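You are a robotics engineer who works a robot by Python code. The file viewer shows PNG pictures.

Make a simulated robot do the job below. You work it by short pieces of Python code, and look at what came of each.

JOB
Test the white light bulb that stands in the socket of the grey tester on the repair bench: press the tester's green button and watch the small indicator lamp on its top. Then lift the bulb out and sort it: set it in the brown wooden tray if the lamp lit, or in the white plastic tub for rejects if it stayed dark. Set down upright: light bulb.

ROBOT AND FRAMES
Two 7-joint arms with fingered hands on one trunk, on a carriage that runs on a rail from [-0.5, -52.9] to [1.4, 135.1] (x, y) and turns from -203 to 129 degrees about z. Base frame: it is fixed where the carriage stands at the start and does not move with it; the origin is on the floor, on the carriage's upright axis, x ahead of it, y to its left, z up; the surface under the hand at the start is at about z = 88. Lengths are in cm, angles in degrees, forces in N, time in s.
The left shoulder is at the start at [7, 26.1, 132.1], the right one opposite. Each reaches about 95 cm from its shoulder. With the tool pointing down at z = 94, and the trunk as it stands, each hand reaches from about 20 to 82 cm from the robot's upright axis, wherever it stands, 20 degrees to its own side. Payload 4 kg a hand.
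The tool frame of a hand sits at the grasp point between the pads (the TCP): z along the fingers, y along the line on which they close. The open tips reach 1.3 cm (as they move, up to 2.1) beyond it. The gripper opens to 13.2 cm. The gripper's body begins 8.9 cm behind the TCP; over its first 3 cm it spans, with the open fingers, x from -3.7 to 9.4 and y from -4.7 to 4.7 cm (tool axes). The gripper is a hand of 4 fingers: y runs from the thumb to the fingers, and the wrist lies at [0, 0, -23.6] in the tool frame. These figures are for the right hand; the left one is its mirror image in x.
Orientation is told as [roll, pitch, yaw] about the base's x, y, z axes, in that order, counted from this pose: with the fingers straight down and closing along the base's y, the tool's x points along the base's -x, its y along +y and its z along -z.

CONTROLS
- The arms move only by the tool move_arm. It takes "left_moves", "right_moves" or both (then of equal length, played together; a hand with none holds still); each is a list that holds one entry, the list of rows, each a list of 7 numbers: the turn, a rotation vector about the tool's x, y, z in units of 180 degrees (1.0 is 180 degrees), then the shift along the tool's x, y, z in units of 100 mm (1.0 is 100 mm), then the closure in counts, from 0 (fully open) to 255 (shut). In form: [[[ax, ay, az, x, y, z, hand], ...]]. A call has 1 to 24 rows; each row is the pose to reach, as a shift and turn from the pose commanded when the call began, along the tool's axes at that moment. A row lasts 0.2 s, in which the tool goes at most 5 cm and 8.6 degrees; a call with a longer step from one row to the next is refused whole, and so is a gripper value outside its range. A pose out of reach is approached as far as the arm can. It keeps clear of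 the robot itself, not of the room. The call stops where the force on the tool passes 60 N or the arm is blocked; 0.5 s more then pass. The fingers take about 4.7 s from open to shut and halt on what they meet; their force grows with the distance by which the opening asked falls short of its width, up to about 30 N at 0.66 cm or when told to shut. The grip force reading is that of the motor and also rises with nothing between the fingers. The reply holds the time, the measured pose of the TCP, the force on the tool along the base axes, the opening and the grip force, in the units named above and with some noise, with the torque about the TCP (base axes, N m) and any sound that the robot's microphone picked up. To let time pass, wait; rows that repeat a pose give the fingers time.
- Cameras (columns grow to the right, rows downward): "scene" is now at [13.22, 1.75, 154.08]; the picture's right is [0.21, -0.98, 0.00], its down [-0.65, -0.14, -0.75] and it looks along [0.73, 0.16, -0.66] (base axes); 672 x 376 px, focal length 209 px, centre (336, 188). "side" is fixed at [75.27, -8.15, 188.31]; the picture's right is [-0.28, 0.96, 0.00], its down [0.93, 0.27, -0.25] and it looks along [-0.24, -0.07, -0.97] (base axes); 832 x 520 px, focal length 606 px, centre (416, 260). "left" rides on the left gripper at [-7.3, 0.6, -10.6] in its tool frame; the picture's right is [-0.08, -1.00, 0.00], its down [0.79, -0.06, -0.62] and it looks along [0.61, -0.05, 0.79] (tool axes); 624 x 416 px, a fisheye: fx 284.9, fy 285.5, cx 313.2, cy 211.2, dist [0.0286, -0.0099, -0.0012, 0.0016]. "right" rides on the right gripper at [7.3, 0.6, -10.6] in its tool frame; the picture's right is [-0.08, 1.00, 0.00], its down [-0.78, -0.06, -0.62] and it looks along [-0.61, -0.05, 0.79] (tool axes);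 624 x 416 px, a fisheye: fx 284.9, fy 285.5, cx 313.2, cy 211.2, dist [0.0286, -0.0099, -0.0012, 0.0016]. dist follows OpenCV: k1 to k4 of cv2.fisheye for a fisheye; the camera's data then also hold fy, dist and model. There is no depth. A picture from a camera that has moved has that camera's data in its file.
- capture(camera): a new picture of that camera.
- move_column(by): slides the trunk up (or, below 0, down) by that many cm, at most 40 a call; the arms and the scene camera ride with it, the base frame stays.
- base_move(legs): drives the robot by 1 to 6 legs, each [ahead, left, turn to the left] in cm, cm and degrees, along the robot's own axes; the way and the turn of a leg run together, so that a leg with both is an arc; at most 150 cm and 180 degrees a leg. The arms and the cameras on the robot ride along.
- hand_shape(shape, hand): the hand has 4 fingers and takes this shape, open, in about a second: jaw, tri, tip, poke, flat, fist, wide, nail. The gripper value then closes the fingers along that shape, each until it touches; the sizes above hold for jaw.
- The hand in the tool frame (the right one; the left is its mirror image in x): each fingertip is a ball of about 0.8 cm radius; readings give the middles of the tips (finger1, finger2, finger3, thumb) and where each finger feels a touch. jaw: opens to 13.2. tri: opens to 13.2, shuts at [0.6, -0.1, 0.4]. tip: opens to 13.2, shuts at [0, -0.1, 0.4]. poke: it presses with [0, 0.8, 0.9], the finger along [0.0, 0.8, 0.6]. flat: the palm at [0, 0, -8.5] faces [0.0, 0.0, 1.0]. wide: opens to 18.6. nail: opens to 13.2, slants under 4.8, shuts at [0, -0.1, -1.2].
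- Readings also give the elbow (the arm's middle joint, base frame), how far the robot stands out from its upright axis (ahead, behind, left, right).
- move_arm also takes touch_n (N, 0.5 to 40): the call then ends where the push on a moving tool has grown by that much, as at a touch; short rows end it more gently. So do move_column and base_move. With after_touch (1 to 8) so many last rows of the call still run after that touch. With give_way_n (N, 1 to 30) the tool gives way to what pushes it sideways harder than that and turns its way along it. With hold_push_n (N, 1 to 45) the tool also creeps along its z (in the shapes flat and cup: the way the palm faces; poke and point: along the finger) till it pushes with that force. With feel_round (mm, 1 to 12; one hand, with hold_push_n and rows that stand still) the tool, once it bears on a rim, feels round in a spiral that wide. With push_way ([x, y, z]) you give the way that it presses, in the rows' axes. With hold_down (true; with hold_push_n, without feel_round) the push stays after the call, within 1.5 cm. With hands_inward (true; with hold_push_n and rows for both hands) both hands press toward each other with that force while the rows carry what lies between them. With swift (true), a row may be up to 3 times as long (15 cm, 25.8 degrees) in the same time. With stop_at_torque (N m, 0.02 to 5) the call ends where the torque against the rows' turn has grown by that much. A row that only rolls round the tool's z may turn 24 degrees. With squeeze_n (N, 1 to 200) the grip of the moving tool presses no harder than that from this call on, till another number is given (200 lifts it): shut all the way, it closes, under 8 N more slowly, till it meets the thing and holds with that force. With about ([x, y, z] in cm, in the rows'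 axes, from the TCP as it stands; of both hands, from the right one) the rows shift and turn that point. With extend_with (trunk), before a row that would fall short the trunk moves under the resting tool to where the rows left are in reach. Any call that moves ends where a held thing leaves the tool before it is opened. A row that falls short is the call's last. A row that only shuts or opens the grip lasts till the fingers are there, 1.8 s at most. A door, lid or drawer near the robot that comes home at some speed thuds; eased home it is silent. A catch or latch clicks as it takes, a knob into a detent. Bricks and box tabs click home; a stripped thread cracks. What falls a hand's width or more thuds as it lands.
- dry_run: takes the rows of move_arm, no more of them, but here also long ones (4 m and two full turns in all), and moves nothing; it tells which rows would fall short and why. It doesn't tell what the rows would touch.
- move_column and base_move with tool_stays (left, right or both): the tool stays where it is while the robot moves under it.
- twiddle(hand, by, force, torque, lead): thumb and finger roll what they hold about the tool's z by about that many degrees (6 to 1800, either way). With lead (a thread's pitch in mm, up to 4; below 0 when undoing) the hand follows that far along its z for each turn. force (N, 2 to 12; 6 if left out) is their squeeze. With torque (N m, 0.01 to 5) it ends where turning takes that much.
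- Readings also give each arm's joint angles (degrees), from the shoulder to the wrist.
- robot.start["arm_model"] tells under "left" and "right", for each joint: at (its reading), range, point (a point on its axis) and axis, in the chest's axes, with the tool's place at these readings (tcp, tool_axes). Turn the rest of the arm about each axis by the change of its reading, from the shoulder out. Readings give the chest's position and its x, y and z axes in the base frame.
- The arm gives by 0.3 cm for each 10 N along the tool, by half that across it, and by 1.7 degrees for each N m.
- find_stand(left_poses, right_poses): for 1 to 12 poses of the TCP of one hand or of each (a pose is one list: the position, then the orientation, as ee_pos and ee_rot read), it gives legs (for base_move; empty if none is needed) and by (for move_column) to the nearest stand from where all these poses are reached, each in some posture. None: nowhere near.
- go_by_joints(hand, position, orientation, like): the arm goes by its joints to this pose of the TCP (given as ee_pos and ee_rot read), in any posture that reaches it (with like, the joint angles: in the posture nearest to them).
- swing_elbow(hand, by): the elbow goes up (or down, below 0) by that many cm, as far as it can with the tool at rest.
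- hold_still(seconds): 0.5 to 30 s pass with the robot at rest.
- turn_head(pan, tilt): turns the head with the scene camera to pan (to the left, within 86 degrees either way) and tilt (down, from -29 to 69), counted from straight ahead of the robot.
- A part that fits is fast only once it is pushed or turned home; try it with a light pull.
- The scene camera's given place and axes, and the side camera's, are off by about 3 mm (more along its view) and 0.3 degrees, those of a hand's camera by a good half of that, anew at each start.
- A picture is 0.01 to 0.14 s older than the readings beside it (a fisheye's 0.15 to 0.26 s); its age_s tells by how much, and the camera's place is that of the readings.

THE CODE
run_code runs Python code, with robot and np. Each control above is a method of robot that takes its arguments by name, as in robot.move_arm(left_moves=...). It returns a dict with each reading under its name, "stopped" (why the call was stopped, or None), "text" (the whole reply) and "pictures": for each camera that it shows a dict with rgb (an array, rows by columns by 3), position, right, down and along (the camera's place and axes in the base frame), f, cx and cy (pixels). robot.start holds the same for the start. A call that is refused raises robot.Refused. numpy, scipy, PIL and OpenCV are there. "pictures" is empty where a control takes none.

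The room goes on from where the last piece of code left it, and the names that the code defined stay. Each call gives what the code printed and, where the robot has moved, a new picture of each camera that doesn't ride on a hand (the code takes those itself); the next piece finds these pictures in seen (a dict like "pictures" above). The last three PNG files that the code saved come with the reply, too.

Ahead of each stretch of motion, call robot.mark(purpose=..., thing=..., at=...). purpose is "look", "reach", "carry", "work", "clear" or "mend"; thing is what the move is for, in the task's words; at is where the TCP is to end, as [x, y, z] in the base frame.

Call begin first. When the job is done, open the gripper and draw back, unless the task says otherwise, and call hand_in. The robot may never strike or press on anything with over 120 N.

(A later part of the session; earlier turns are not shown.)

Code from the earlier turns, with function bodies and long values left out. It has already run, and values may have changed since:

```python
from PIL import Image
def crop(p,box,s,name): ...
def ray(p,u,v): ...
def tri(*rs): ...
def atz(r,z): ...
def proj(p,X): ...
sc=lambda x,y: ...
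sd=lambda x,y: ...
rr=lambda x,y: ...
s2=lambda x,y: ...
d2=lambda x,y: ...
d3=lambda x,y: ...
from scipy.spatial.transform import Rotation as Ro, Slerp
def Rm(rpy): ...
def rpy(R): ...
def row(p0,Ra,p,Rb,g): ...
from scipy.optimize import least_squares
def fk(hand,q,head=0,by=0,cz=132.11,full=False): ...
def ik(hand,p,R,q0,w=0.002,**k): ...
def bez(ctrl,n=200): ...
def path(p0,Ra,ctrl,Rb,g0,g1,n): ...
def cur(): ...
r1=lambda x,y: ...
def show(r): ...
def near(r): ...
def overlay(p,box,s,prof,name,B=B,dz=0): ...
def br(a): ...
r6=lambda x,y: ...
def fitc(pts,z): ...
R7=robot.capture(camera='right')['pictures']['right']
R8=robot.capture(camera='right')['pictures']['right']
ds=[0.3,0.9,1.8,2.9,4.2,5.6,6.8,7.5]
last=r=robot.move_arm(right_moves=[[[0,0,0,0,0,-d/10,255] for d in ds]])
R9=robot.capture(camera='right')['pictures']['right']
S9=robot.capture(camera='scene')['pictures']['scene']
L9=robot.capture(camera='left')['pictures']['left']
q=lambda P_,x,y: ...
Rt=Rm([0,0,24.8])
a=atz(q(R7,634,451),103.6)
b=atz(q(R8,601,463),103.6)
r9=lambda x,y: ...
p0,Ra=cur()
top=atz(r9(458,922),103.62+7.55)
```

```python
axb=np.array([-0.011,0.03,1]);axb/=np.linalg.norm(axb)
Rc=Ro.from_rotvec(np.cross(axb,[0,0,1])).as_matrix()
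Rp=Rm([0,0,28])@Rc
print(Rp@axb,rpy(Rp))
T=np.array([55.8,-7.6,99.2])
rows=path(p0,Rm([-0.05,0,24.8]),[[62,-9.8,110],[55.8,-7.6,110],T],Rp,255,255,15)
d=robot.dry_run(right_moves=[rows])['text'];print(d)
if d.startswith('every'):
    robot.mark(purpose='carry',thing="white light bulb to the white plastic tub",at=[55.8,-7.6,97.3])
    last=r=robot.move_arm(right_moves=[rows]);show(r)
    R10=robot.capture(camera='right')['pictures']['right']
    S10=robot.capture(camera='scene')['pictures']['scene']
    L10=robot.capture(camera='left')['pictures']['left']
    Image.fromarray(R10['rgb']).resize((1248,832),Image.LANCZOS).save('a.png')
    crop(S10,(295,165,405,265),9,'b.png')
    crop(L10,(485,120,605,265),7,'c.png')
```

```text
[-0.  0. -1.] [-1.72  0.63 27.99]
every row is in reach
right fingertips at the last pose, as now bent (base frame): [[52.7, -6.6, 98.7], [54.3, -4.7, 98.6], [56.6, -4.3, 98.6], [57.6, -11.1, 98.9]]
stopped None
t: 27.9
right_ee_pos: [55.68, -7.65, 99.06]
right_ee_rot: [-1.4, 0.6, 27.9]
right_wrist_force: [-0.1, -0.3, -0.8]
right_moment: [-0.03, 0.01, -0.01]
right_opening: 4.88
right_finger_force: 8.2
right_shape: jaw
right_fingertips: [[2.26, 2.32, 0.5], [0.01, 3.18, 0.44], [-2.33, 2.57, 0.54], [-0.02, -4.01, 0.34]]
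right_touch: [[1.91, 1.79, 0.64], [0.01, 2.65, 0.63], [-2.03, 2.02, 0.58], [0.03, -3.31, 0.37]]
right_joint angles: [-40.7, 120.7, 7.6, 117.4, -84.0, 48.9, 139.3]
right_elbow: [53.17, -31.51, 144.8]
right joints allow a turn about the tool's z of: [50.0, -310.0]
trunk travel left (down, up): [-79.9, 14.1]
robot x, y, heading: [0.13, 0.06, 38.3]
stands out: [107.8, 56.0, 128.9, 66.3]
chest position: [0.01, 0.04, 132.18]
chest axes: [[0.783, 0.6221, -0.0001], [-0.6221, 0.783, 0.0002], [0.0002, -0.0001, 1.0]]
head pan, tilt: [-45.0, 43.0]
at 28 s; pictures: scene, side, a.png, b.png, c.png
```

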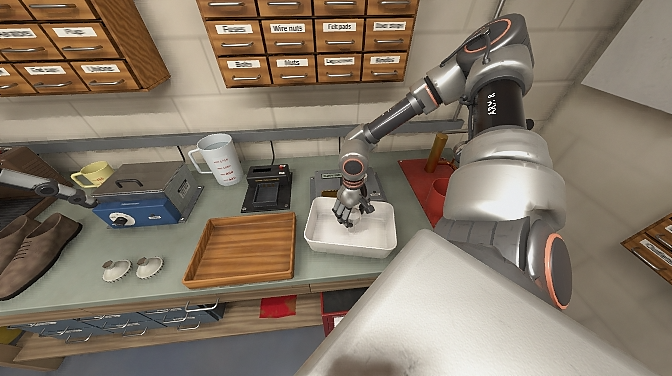

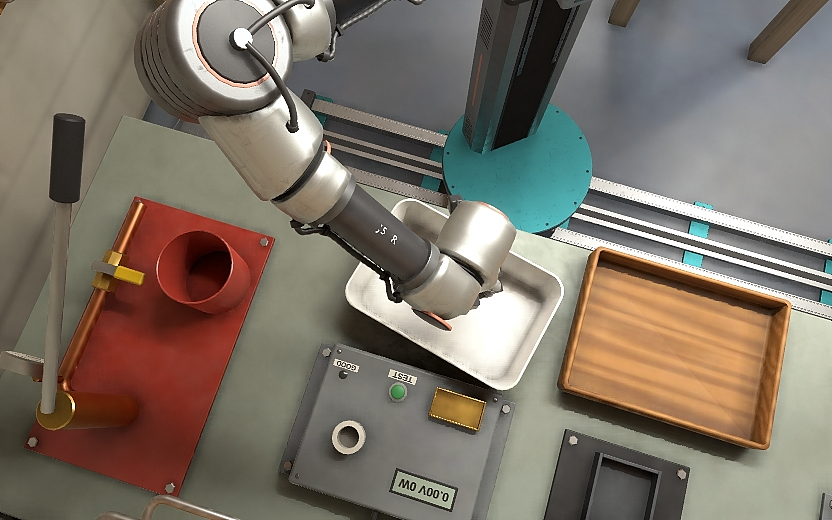

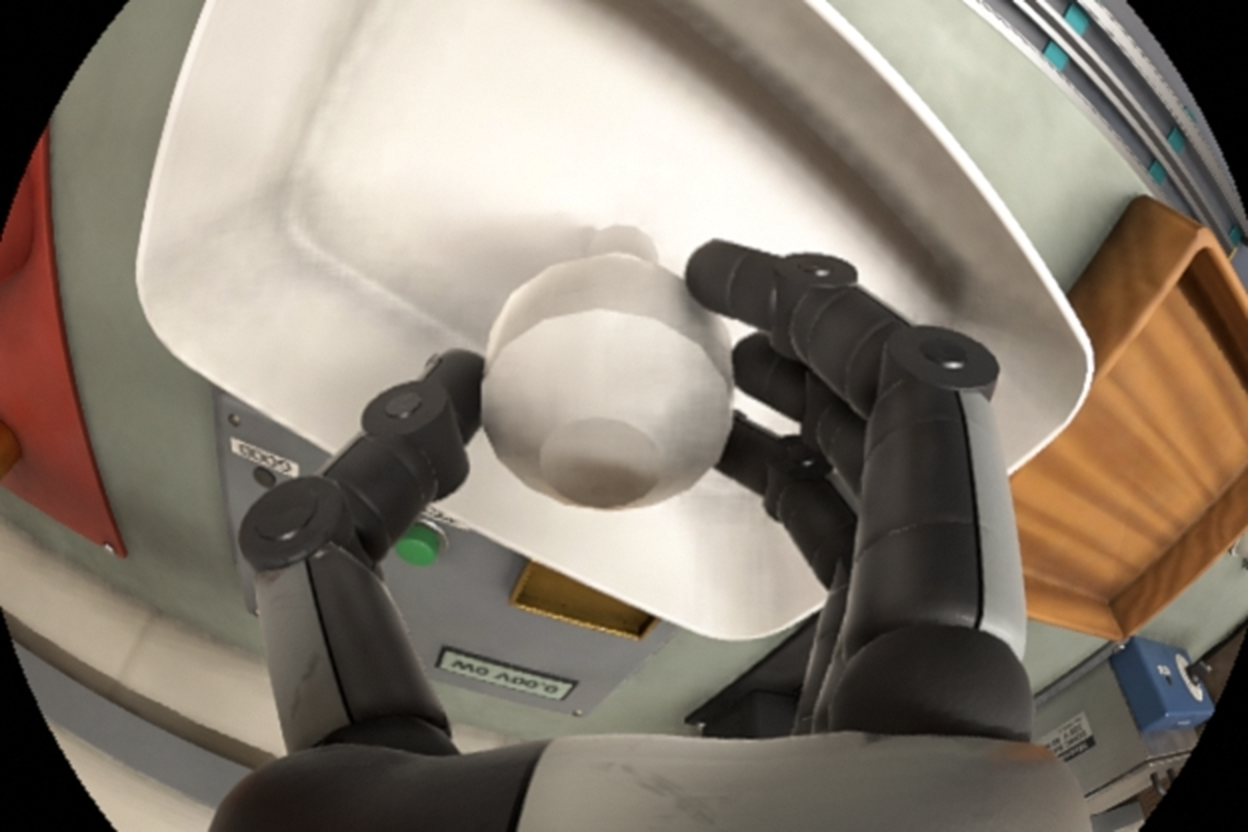

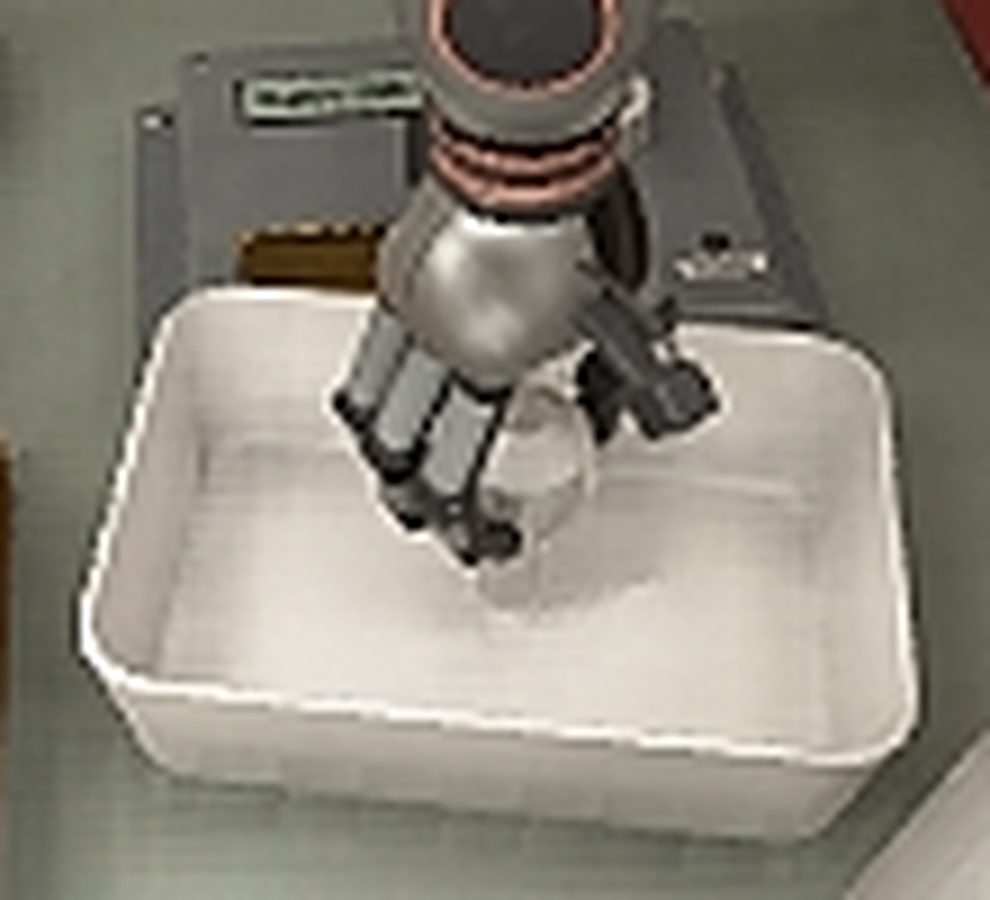

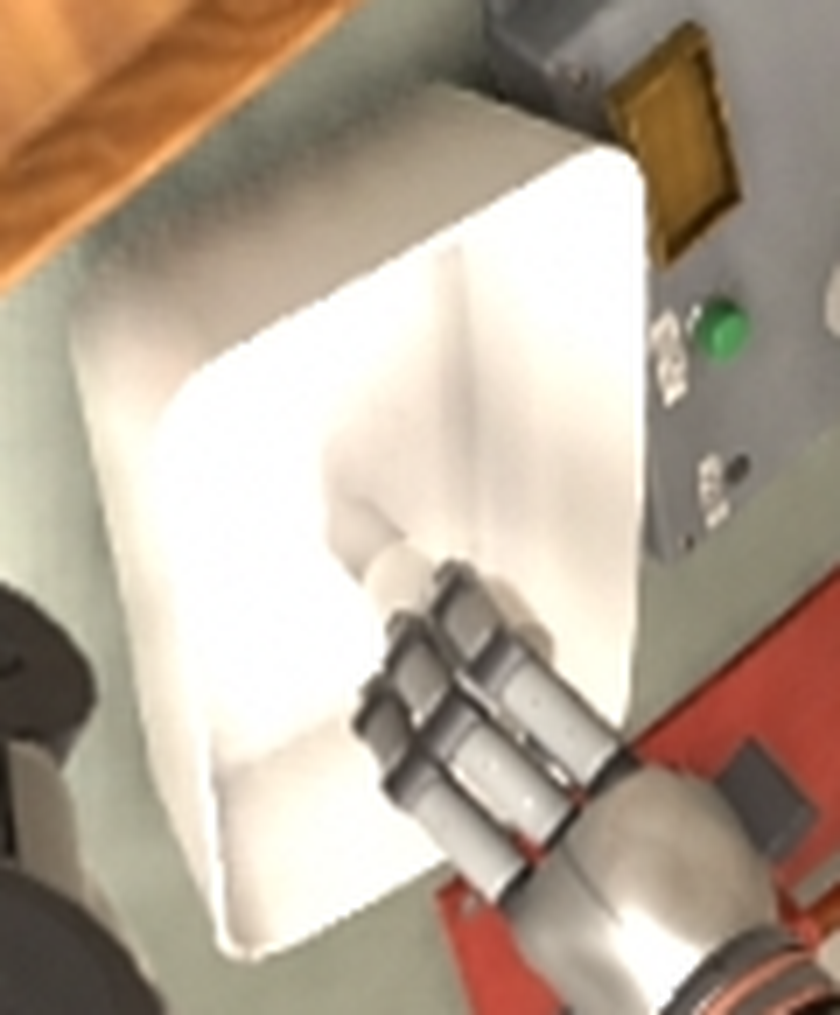

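```python
robot.mark(purpose='carry',thing="white light bulb to the white plastic tub",at=[55.75,-7.6,97.2])
dn=Rp.T@np.array([0,0,-1.])
ds=np.r_[0.3,0.6,0.9,1.15,np.arange(1.35,3.5,0.13)]
last=r=robot.move_arm(right_moves=[[[0,0,0,*(dn*d/10).tolist(),255] for d in ds]],touch_n=2);show(r)
R11=robot.capture(camera='right')['pictures']['right']
Image.fromarray(R11['rgb']).resize((1248,832),Image.LANCZOS).save('a.png')
```

```text
stopped stopped in row 16 (right hand): the force on the tool changed by as much as was asked; the commanded pose now lies on the row's line, as far along as the tool got
t: 31.5
right_ee_pos: [55.8, -7.48, 96.72]
right_ee_rot: [-1.4, 0.6, 27.9]
right_wrist_force: [0.1, -0.3, -0.3]
right_moment: [-0.01, 0.02, 0.0]
right_opening: 4.88
right_finger_force: 8.1
right_shape: jaw
right_fingertips: [[2.26, 2.32, 0.5], [0.01, 3.28, 0.44], [-2.33, 2.57, 0.54], [-0.02, -4.01, 0.34]]
right_touch: [[1.95, 1.73, 0.63], [-0.01, 2.6, 0.57], [-2.03, 2.04, 0.64], [0.06, -3.4, 0.39]]
right_joint angles: [-46.2, 121.9, 9.1, 115.9, -85.9, 45.6, 141.0]
right_elbow: [54.27, -30.47, 143.79]
right joints allow a turn about the tool's z of: [30.0, -310.0]
trunk travel left (down, up): [-80.0, 14.0]
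robot x, y, heading: [0.13, 0.06, 38.3]
stands out: [107.8, 56.0, 128.9, 65.8]
chest position: [-0.01, 0.05, 132.18]
chest axes: [[0.783, 0.6221, 0.0001], [-0.6221, 0.783, 0.0], [-0.0001, 0.0, 1.0]]
head pan, tilt: [-45.0, 43.0]
stopped in row 16 (right hand): the force on the tool changed by as much as was asked; the commanded pose now lies on the row's line, as far along as the tool got
at 31 s; pictures: scene, side, a.png
```

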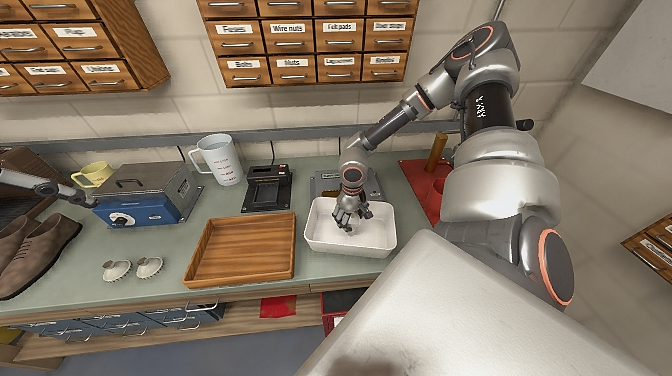

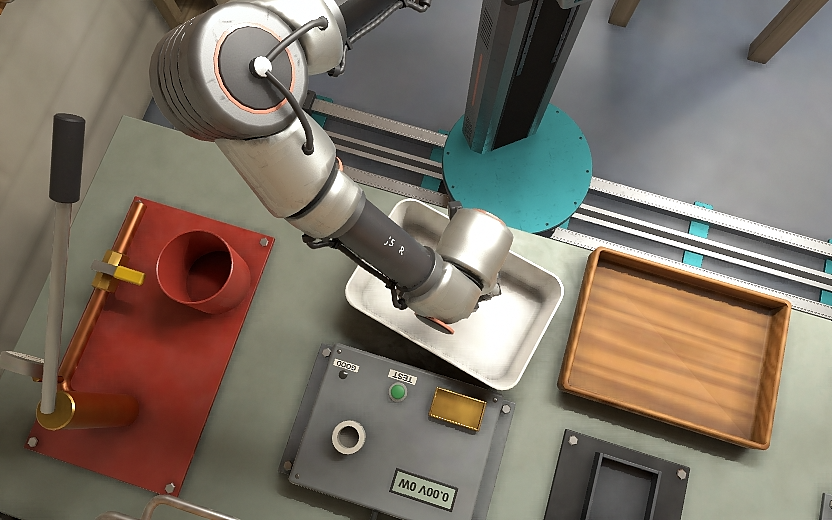

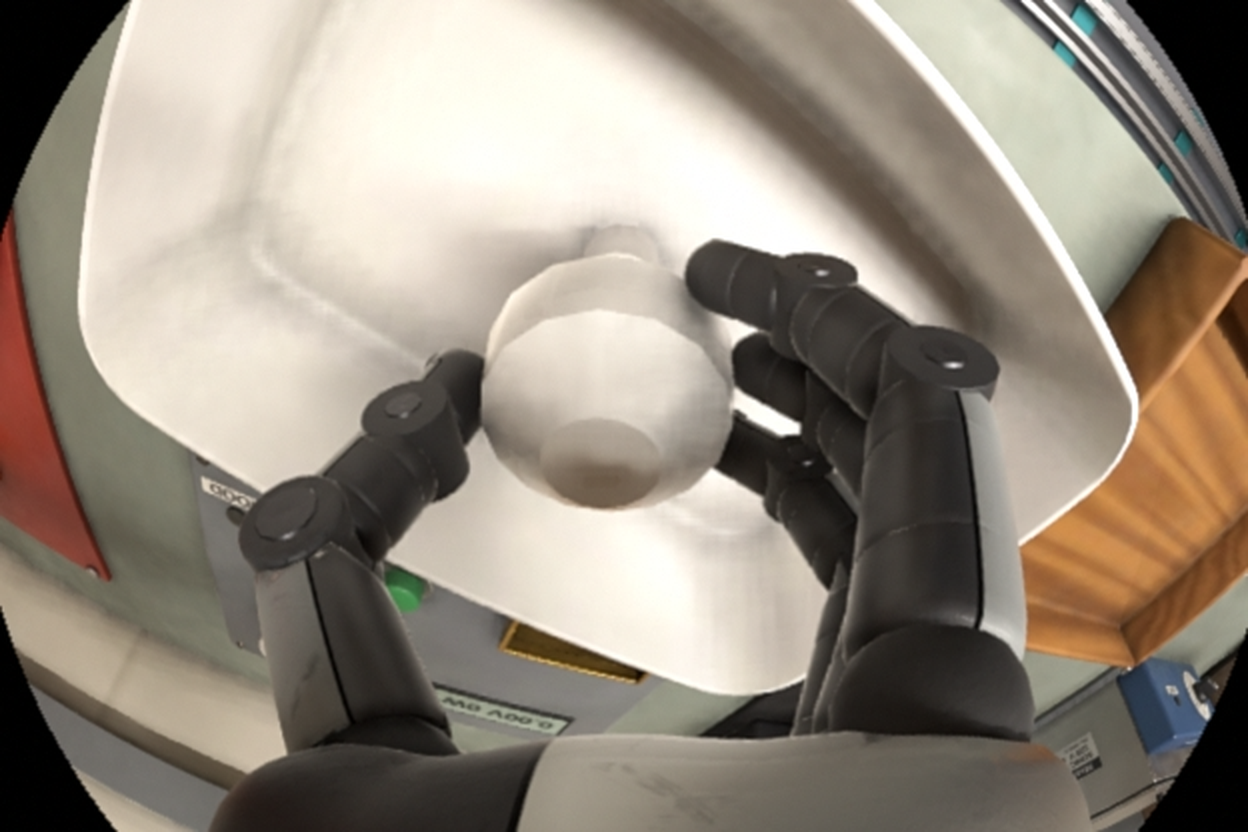

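```python
last=r=robot.move_arm(right_moves=[[[0,0,0,*(dn*0.07/10).tolist(),255]]*3]);show(r)
```

```text
stopped None
t: 32.1
right_ee_pos: [55.78, -7.47, 96.7]
right_ee_rot: [-1.4, 0.6, 27.9]
right_wrist_force: [-1.4, -0.7, 3.1]
right_mean force: [-0.29, 0.09, 1.88]
right_moment: [-0.02, -0.02, 0.03]
right_opening: 4.87
right_finger_force: 8.0
right_shape: jaw
right_fingertips: [[2.26, 2.32, 0.5], [0.01, 3.28, 0.44], [-2.33, 2.57, 0.54], [-0.02, -4.01, 0.34]]
right_touch: [[1.88, 1.81, 0.66], [-0.01, 2.68, 0.61], [-1.96, 2.14, 0.61], [0.03, -3.27, 0.35]]
right_joint angles: [-46.3, 122.0, 9.1, 115.9, -86.0, 45.5, 141.1]
right_elbow: [54.27, -30.2, 143.91]
right joints allow a turn about the tool's z of: [30.0, -310.0]
trunk travel left (down, up): [-80.0, 14.0]
robot x, y, heading: [0.13, 0.06, 38.3]
stands out: [107.8, 56.0, 128.9, 65.8]
chest position: [-0.05, 0.05, 132.18]
chest axes: [[0.783, 0.6221, 0.0002], [-0.6221, 0.783, -0.0002], [-0.0003, 0.0, 1.0]]
head pan, tilt: [-45.0, 43.0]
at 32 s; pictures: scene, side
```

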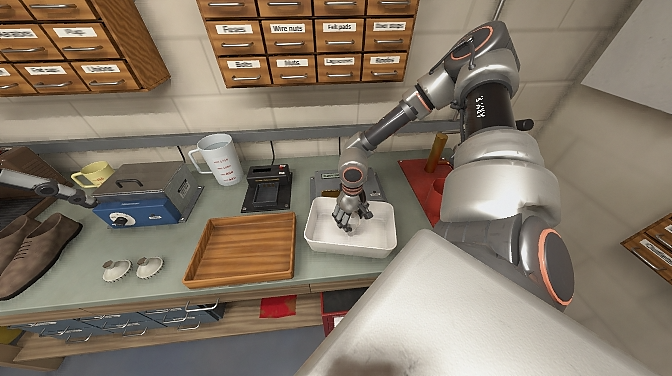

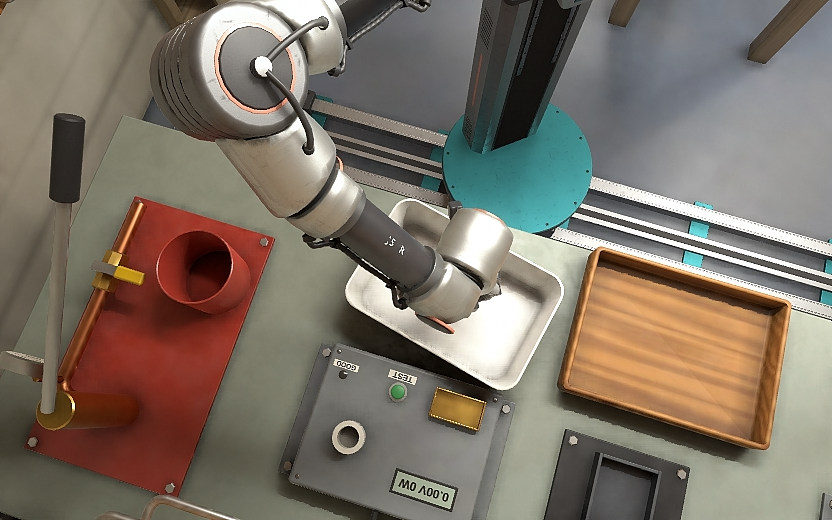

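```python
robot.mark(purpose='clear',thing="white light bulb",at=[55.8,-7.5,96.7])
last=r=robot.move_arm(right_moves=[[[0,0,0,0,0,0,85]]]);show(r)
R12=robot.capture(camera='right')['pictures']['right']
Image.fromarray(R12['rgb']).resize((1248,832),Image.LANCZOS).save('a.png')
```

```text
stopped None
t: 33.7
right_ee_pos: [55.77, -7.55, 96.62]
right_ee_rot: [-1.4, 0.6, 27.9]
right_wrist_force: [-0.3, 0.0, -0.5]
right_mean force: [-0.05, 0.03, 0.96]
right_moment: [-0.03, -0.02, -0.04]
right_opening: 8.79
right_finger_force: 0.1
right_shape: jaw
right_fingertips: [[2.29, 5.05, 0.59], [0.04, 5.24, 0.49], [-2.36, 5.1, 0.65], [-0.04, -5.44, 0.44]]
right_joint angles: [-46.4, 122.0, 9.1, 115.9, -86.0, 45.4, 141.1]
right_elbow: [54.27, -30.2, 143.91]
right joints allow a turn about the tool's z of: [30.0, -310.0]
trunk travel left (down, up): [-80.0, 14.0]
robot x, y, heading: [0.13, 0.06, 38.3]
stands out: [107.8, 56.0, 128.9, 65.8]
chest position: [-0.0, 0.05, 132.18]
chest axes: [[0.783, 0.6221, 0.0], [-0.6221, 0.783, 0.0], [0.0, 0.0, 1.0]]
head pan, tilt: [-45.0, 43.0]
at 34 s; pictures: scene, side, a.png
```

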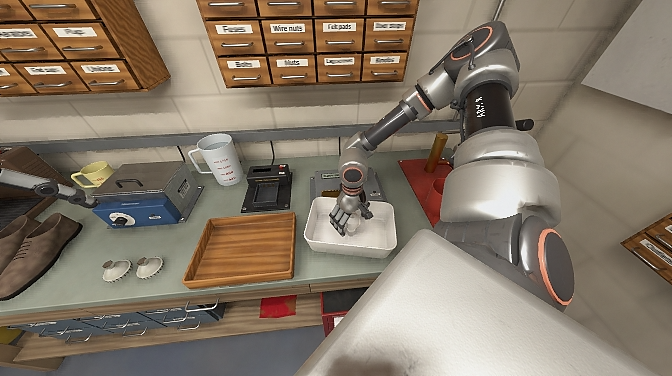

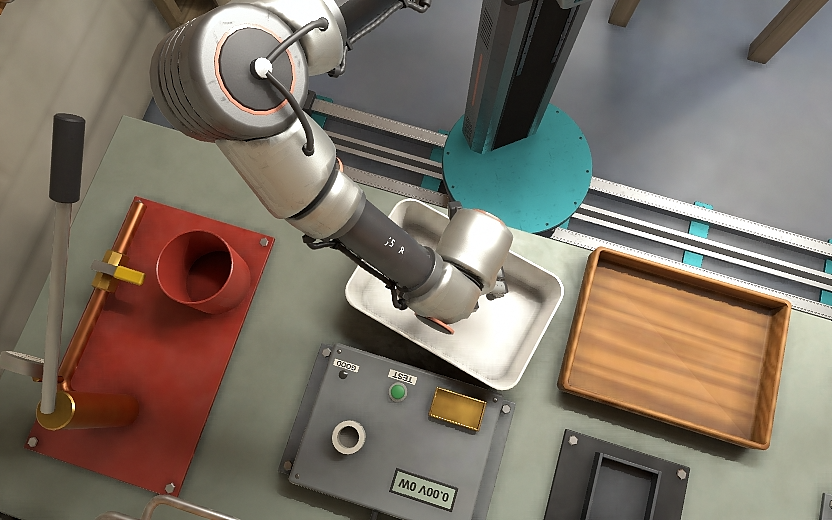

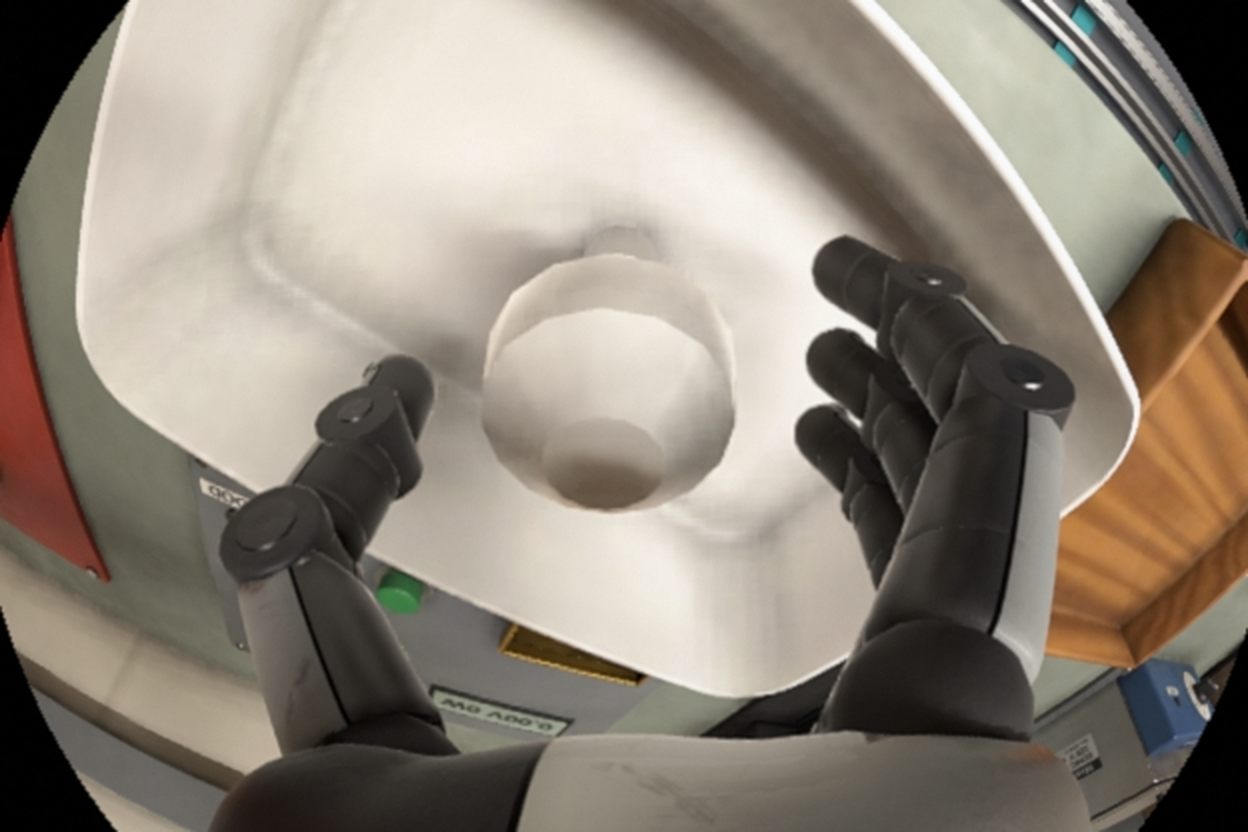

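```python
p0,Ra=cur()
E=[50,-12,120]
rows=path(p0,Ra,[[p0[0],p0[1],108],[p0[0],p0[1],114],E],Rm([0,0,28]),85,0,11)
d=robot.dry_run(right_moves=[rows])['text'];print(d)
if d.startswith('every'):
    robot.mark(purpose='clear',thing="white light bulb",at=E)
    last=r=robot.move_arm(right_moves=[rows]);show(r)
    R13=robot.capture(camera='right')['pictures']['right']
    S13=robot.capture(camera='scene')['pictures']['scene']
    Image.fromarray(R13['rgb']).resize((1248,832),Image.LANCZOS).save('a.png')
    crop(S13,(295,165,405,265),9,'b.png')
```

```text
every row is in reach
right fingertips at the last pose, as now bent (base frame): [[45.5, -8.5, 119.4], [47.5, -7.4, 119.5], [49.6, -6.4, 119.4], [52.5, -16.7, 119.7]]
stopped None
t: 36.4
right_ee_pos: [50.07, -12.09, 120.1]
right_ee_rot: [-0.1, -0.1, 28.0]
right_wrist_force: [-0.1, 0.8, -0.2]
right_moment: [0.03, 0.0, 0.0]
right_opening: 13.06
right_finger_force: 0.1
right_shape: jaw
right_fingertips: [[2.2, 7.42, 0.51], [0.02, 7.38, 0.51], [-2.29, 7.5, 0.49], [-0.04, -7.59, 0.29]]
right_joint angles: [18.0, 117.1, -13.0, 129.0, -65.7, 79.2, 129.7]
right_elbow: [41.02, -43.52, 148.64]
right joints allow a turn about the tool's z of: [60.0, -310.0]
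trunk travel left (down, up): [-80.0, 14.0]
robot x, y, heading: [0.13, 0.06, 38.3]
stands out: [107.8, 56.0, 128.9, 67.9]
chest position: [0.09, 0.02, 132.15]
chest axes: [[0.7829, 0.6221, 0.0003], [-0.6221, 0.7829, 0.0], [-0.0002, -0.0002, 1.0]]
head pan, tilt: [-45.0, 43.0]
at 36 s; pictures: scene, side, a.png, b.png
```

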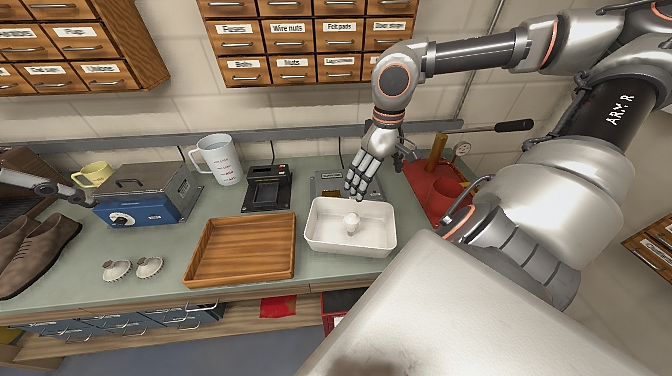

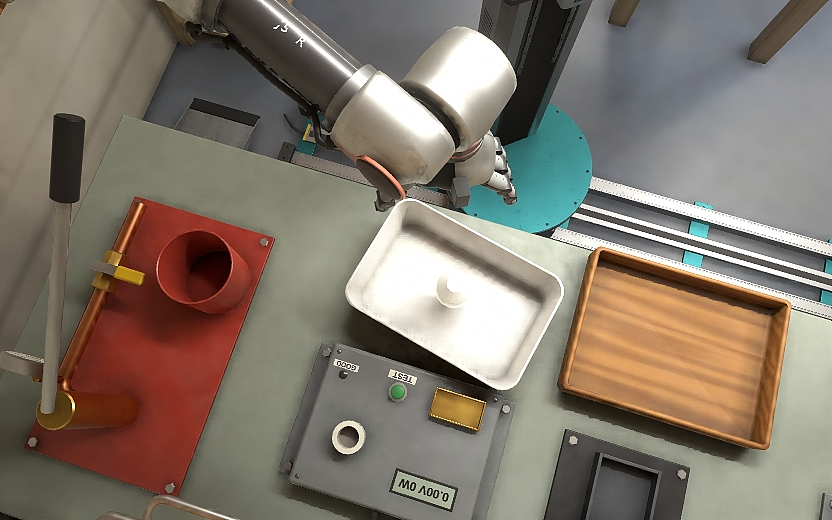

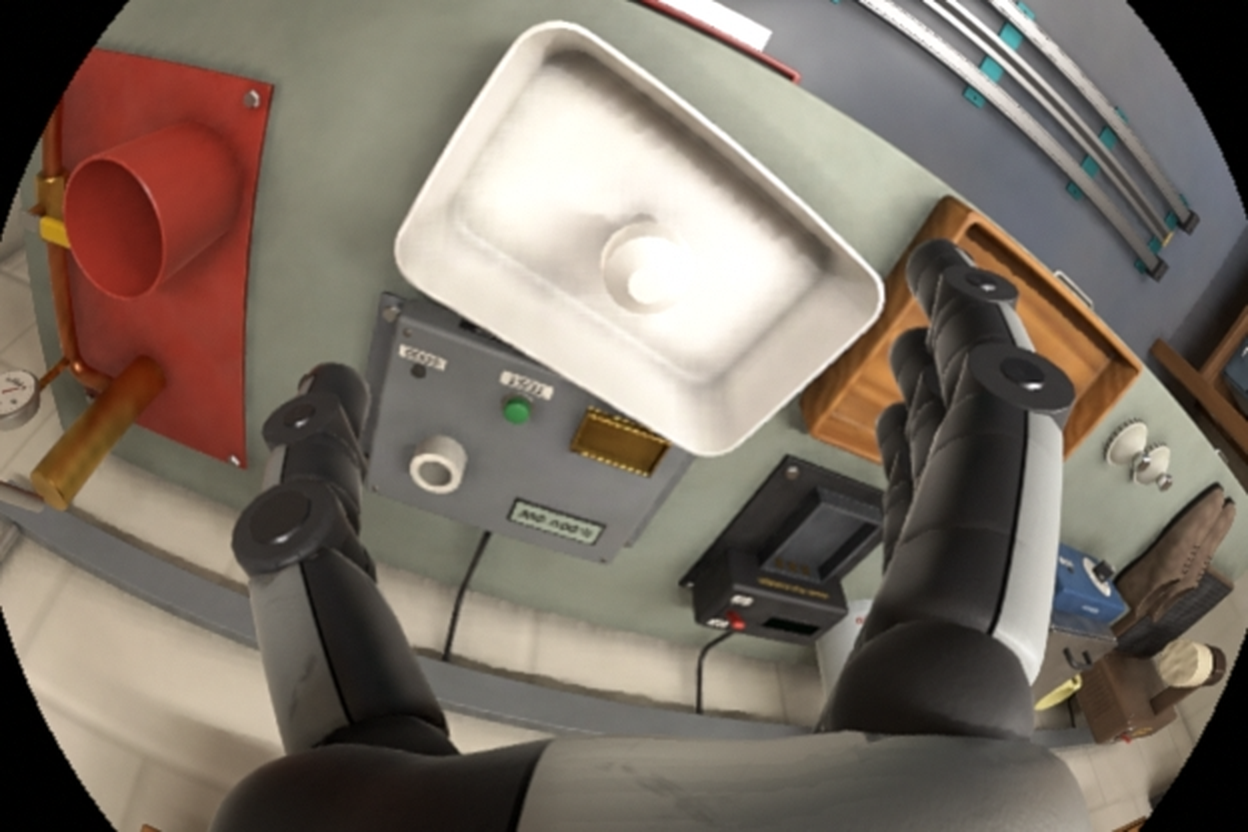

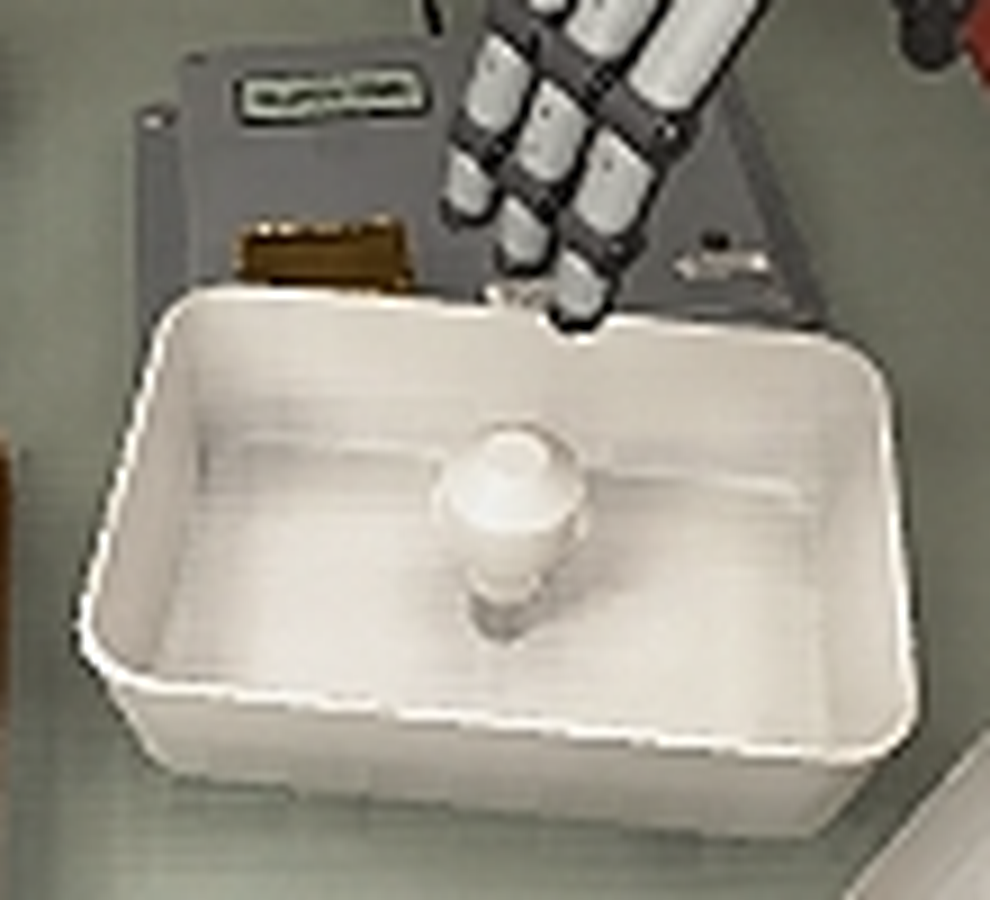

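Request:
hand_in()

```text
Handed in.
```

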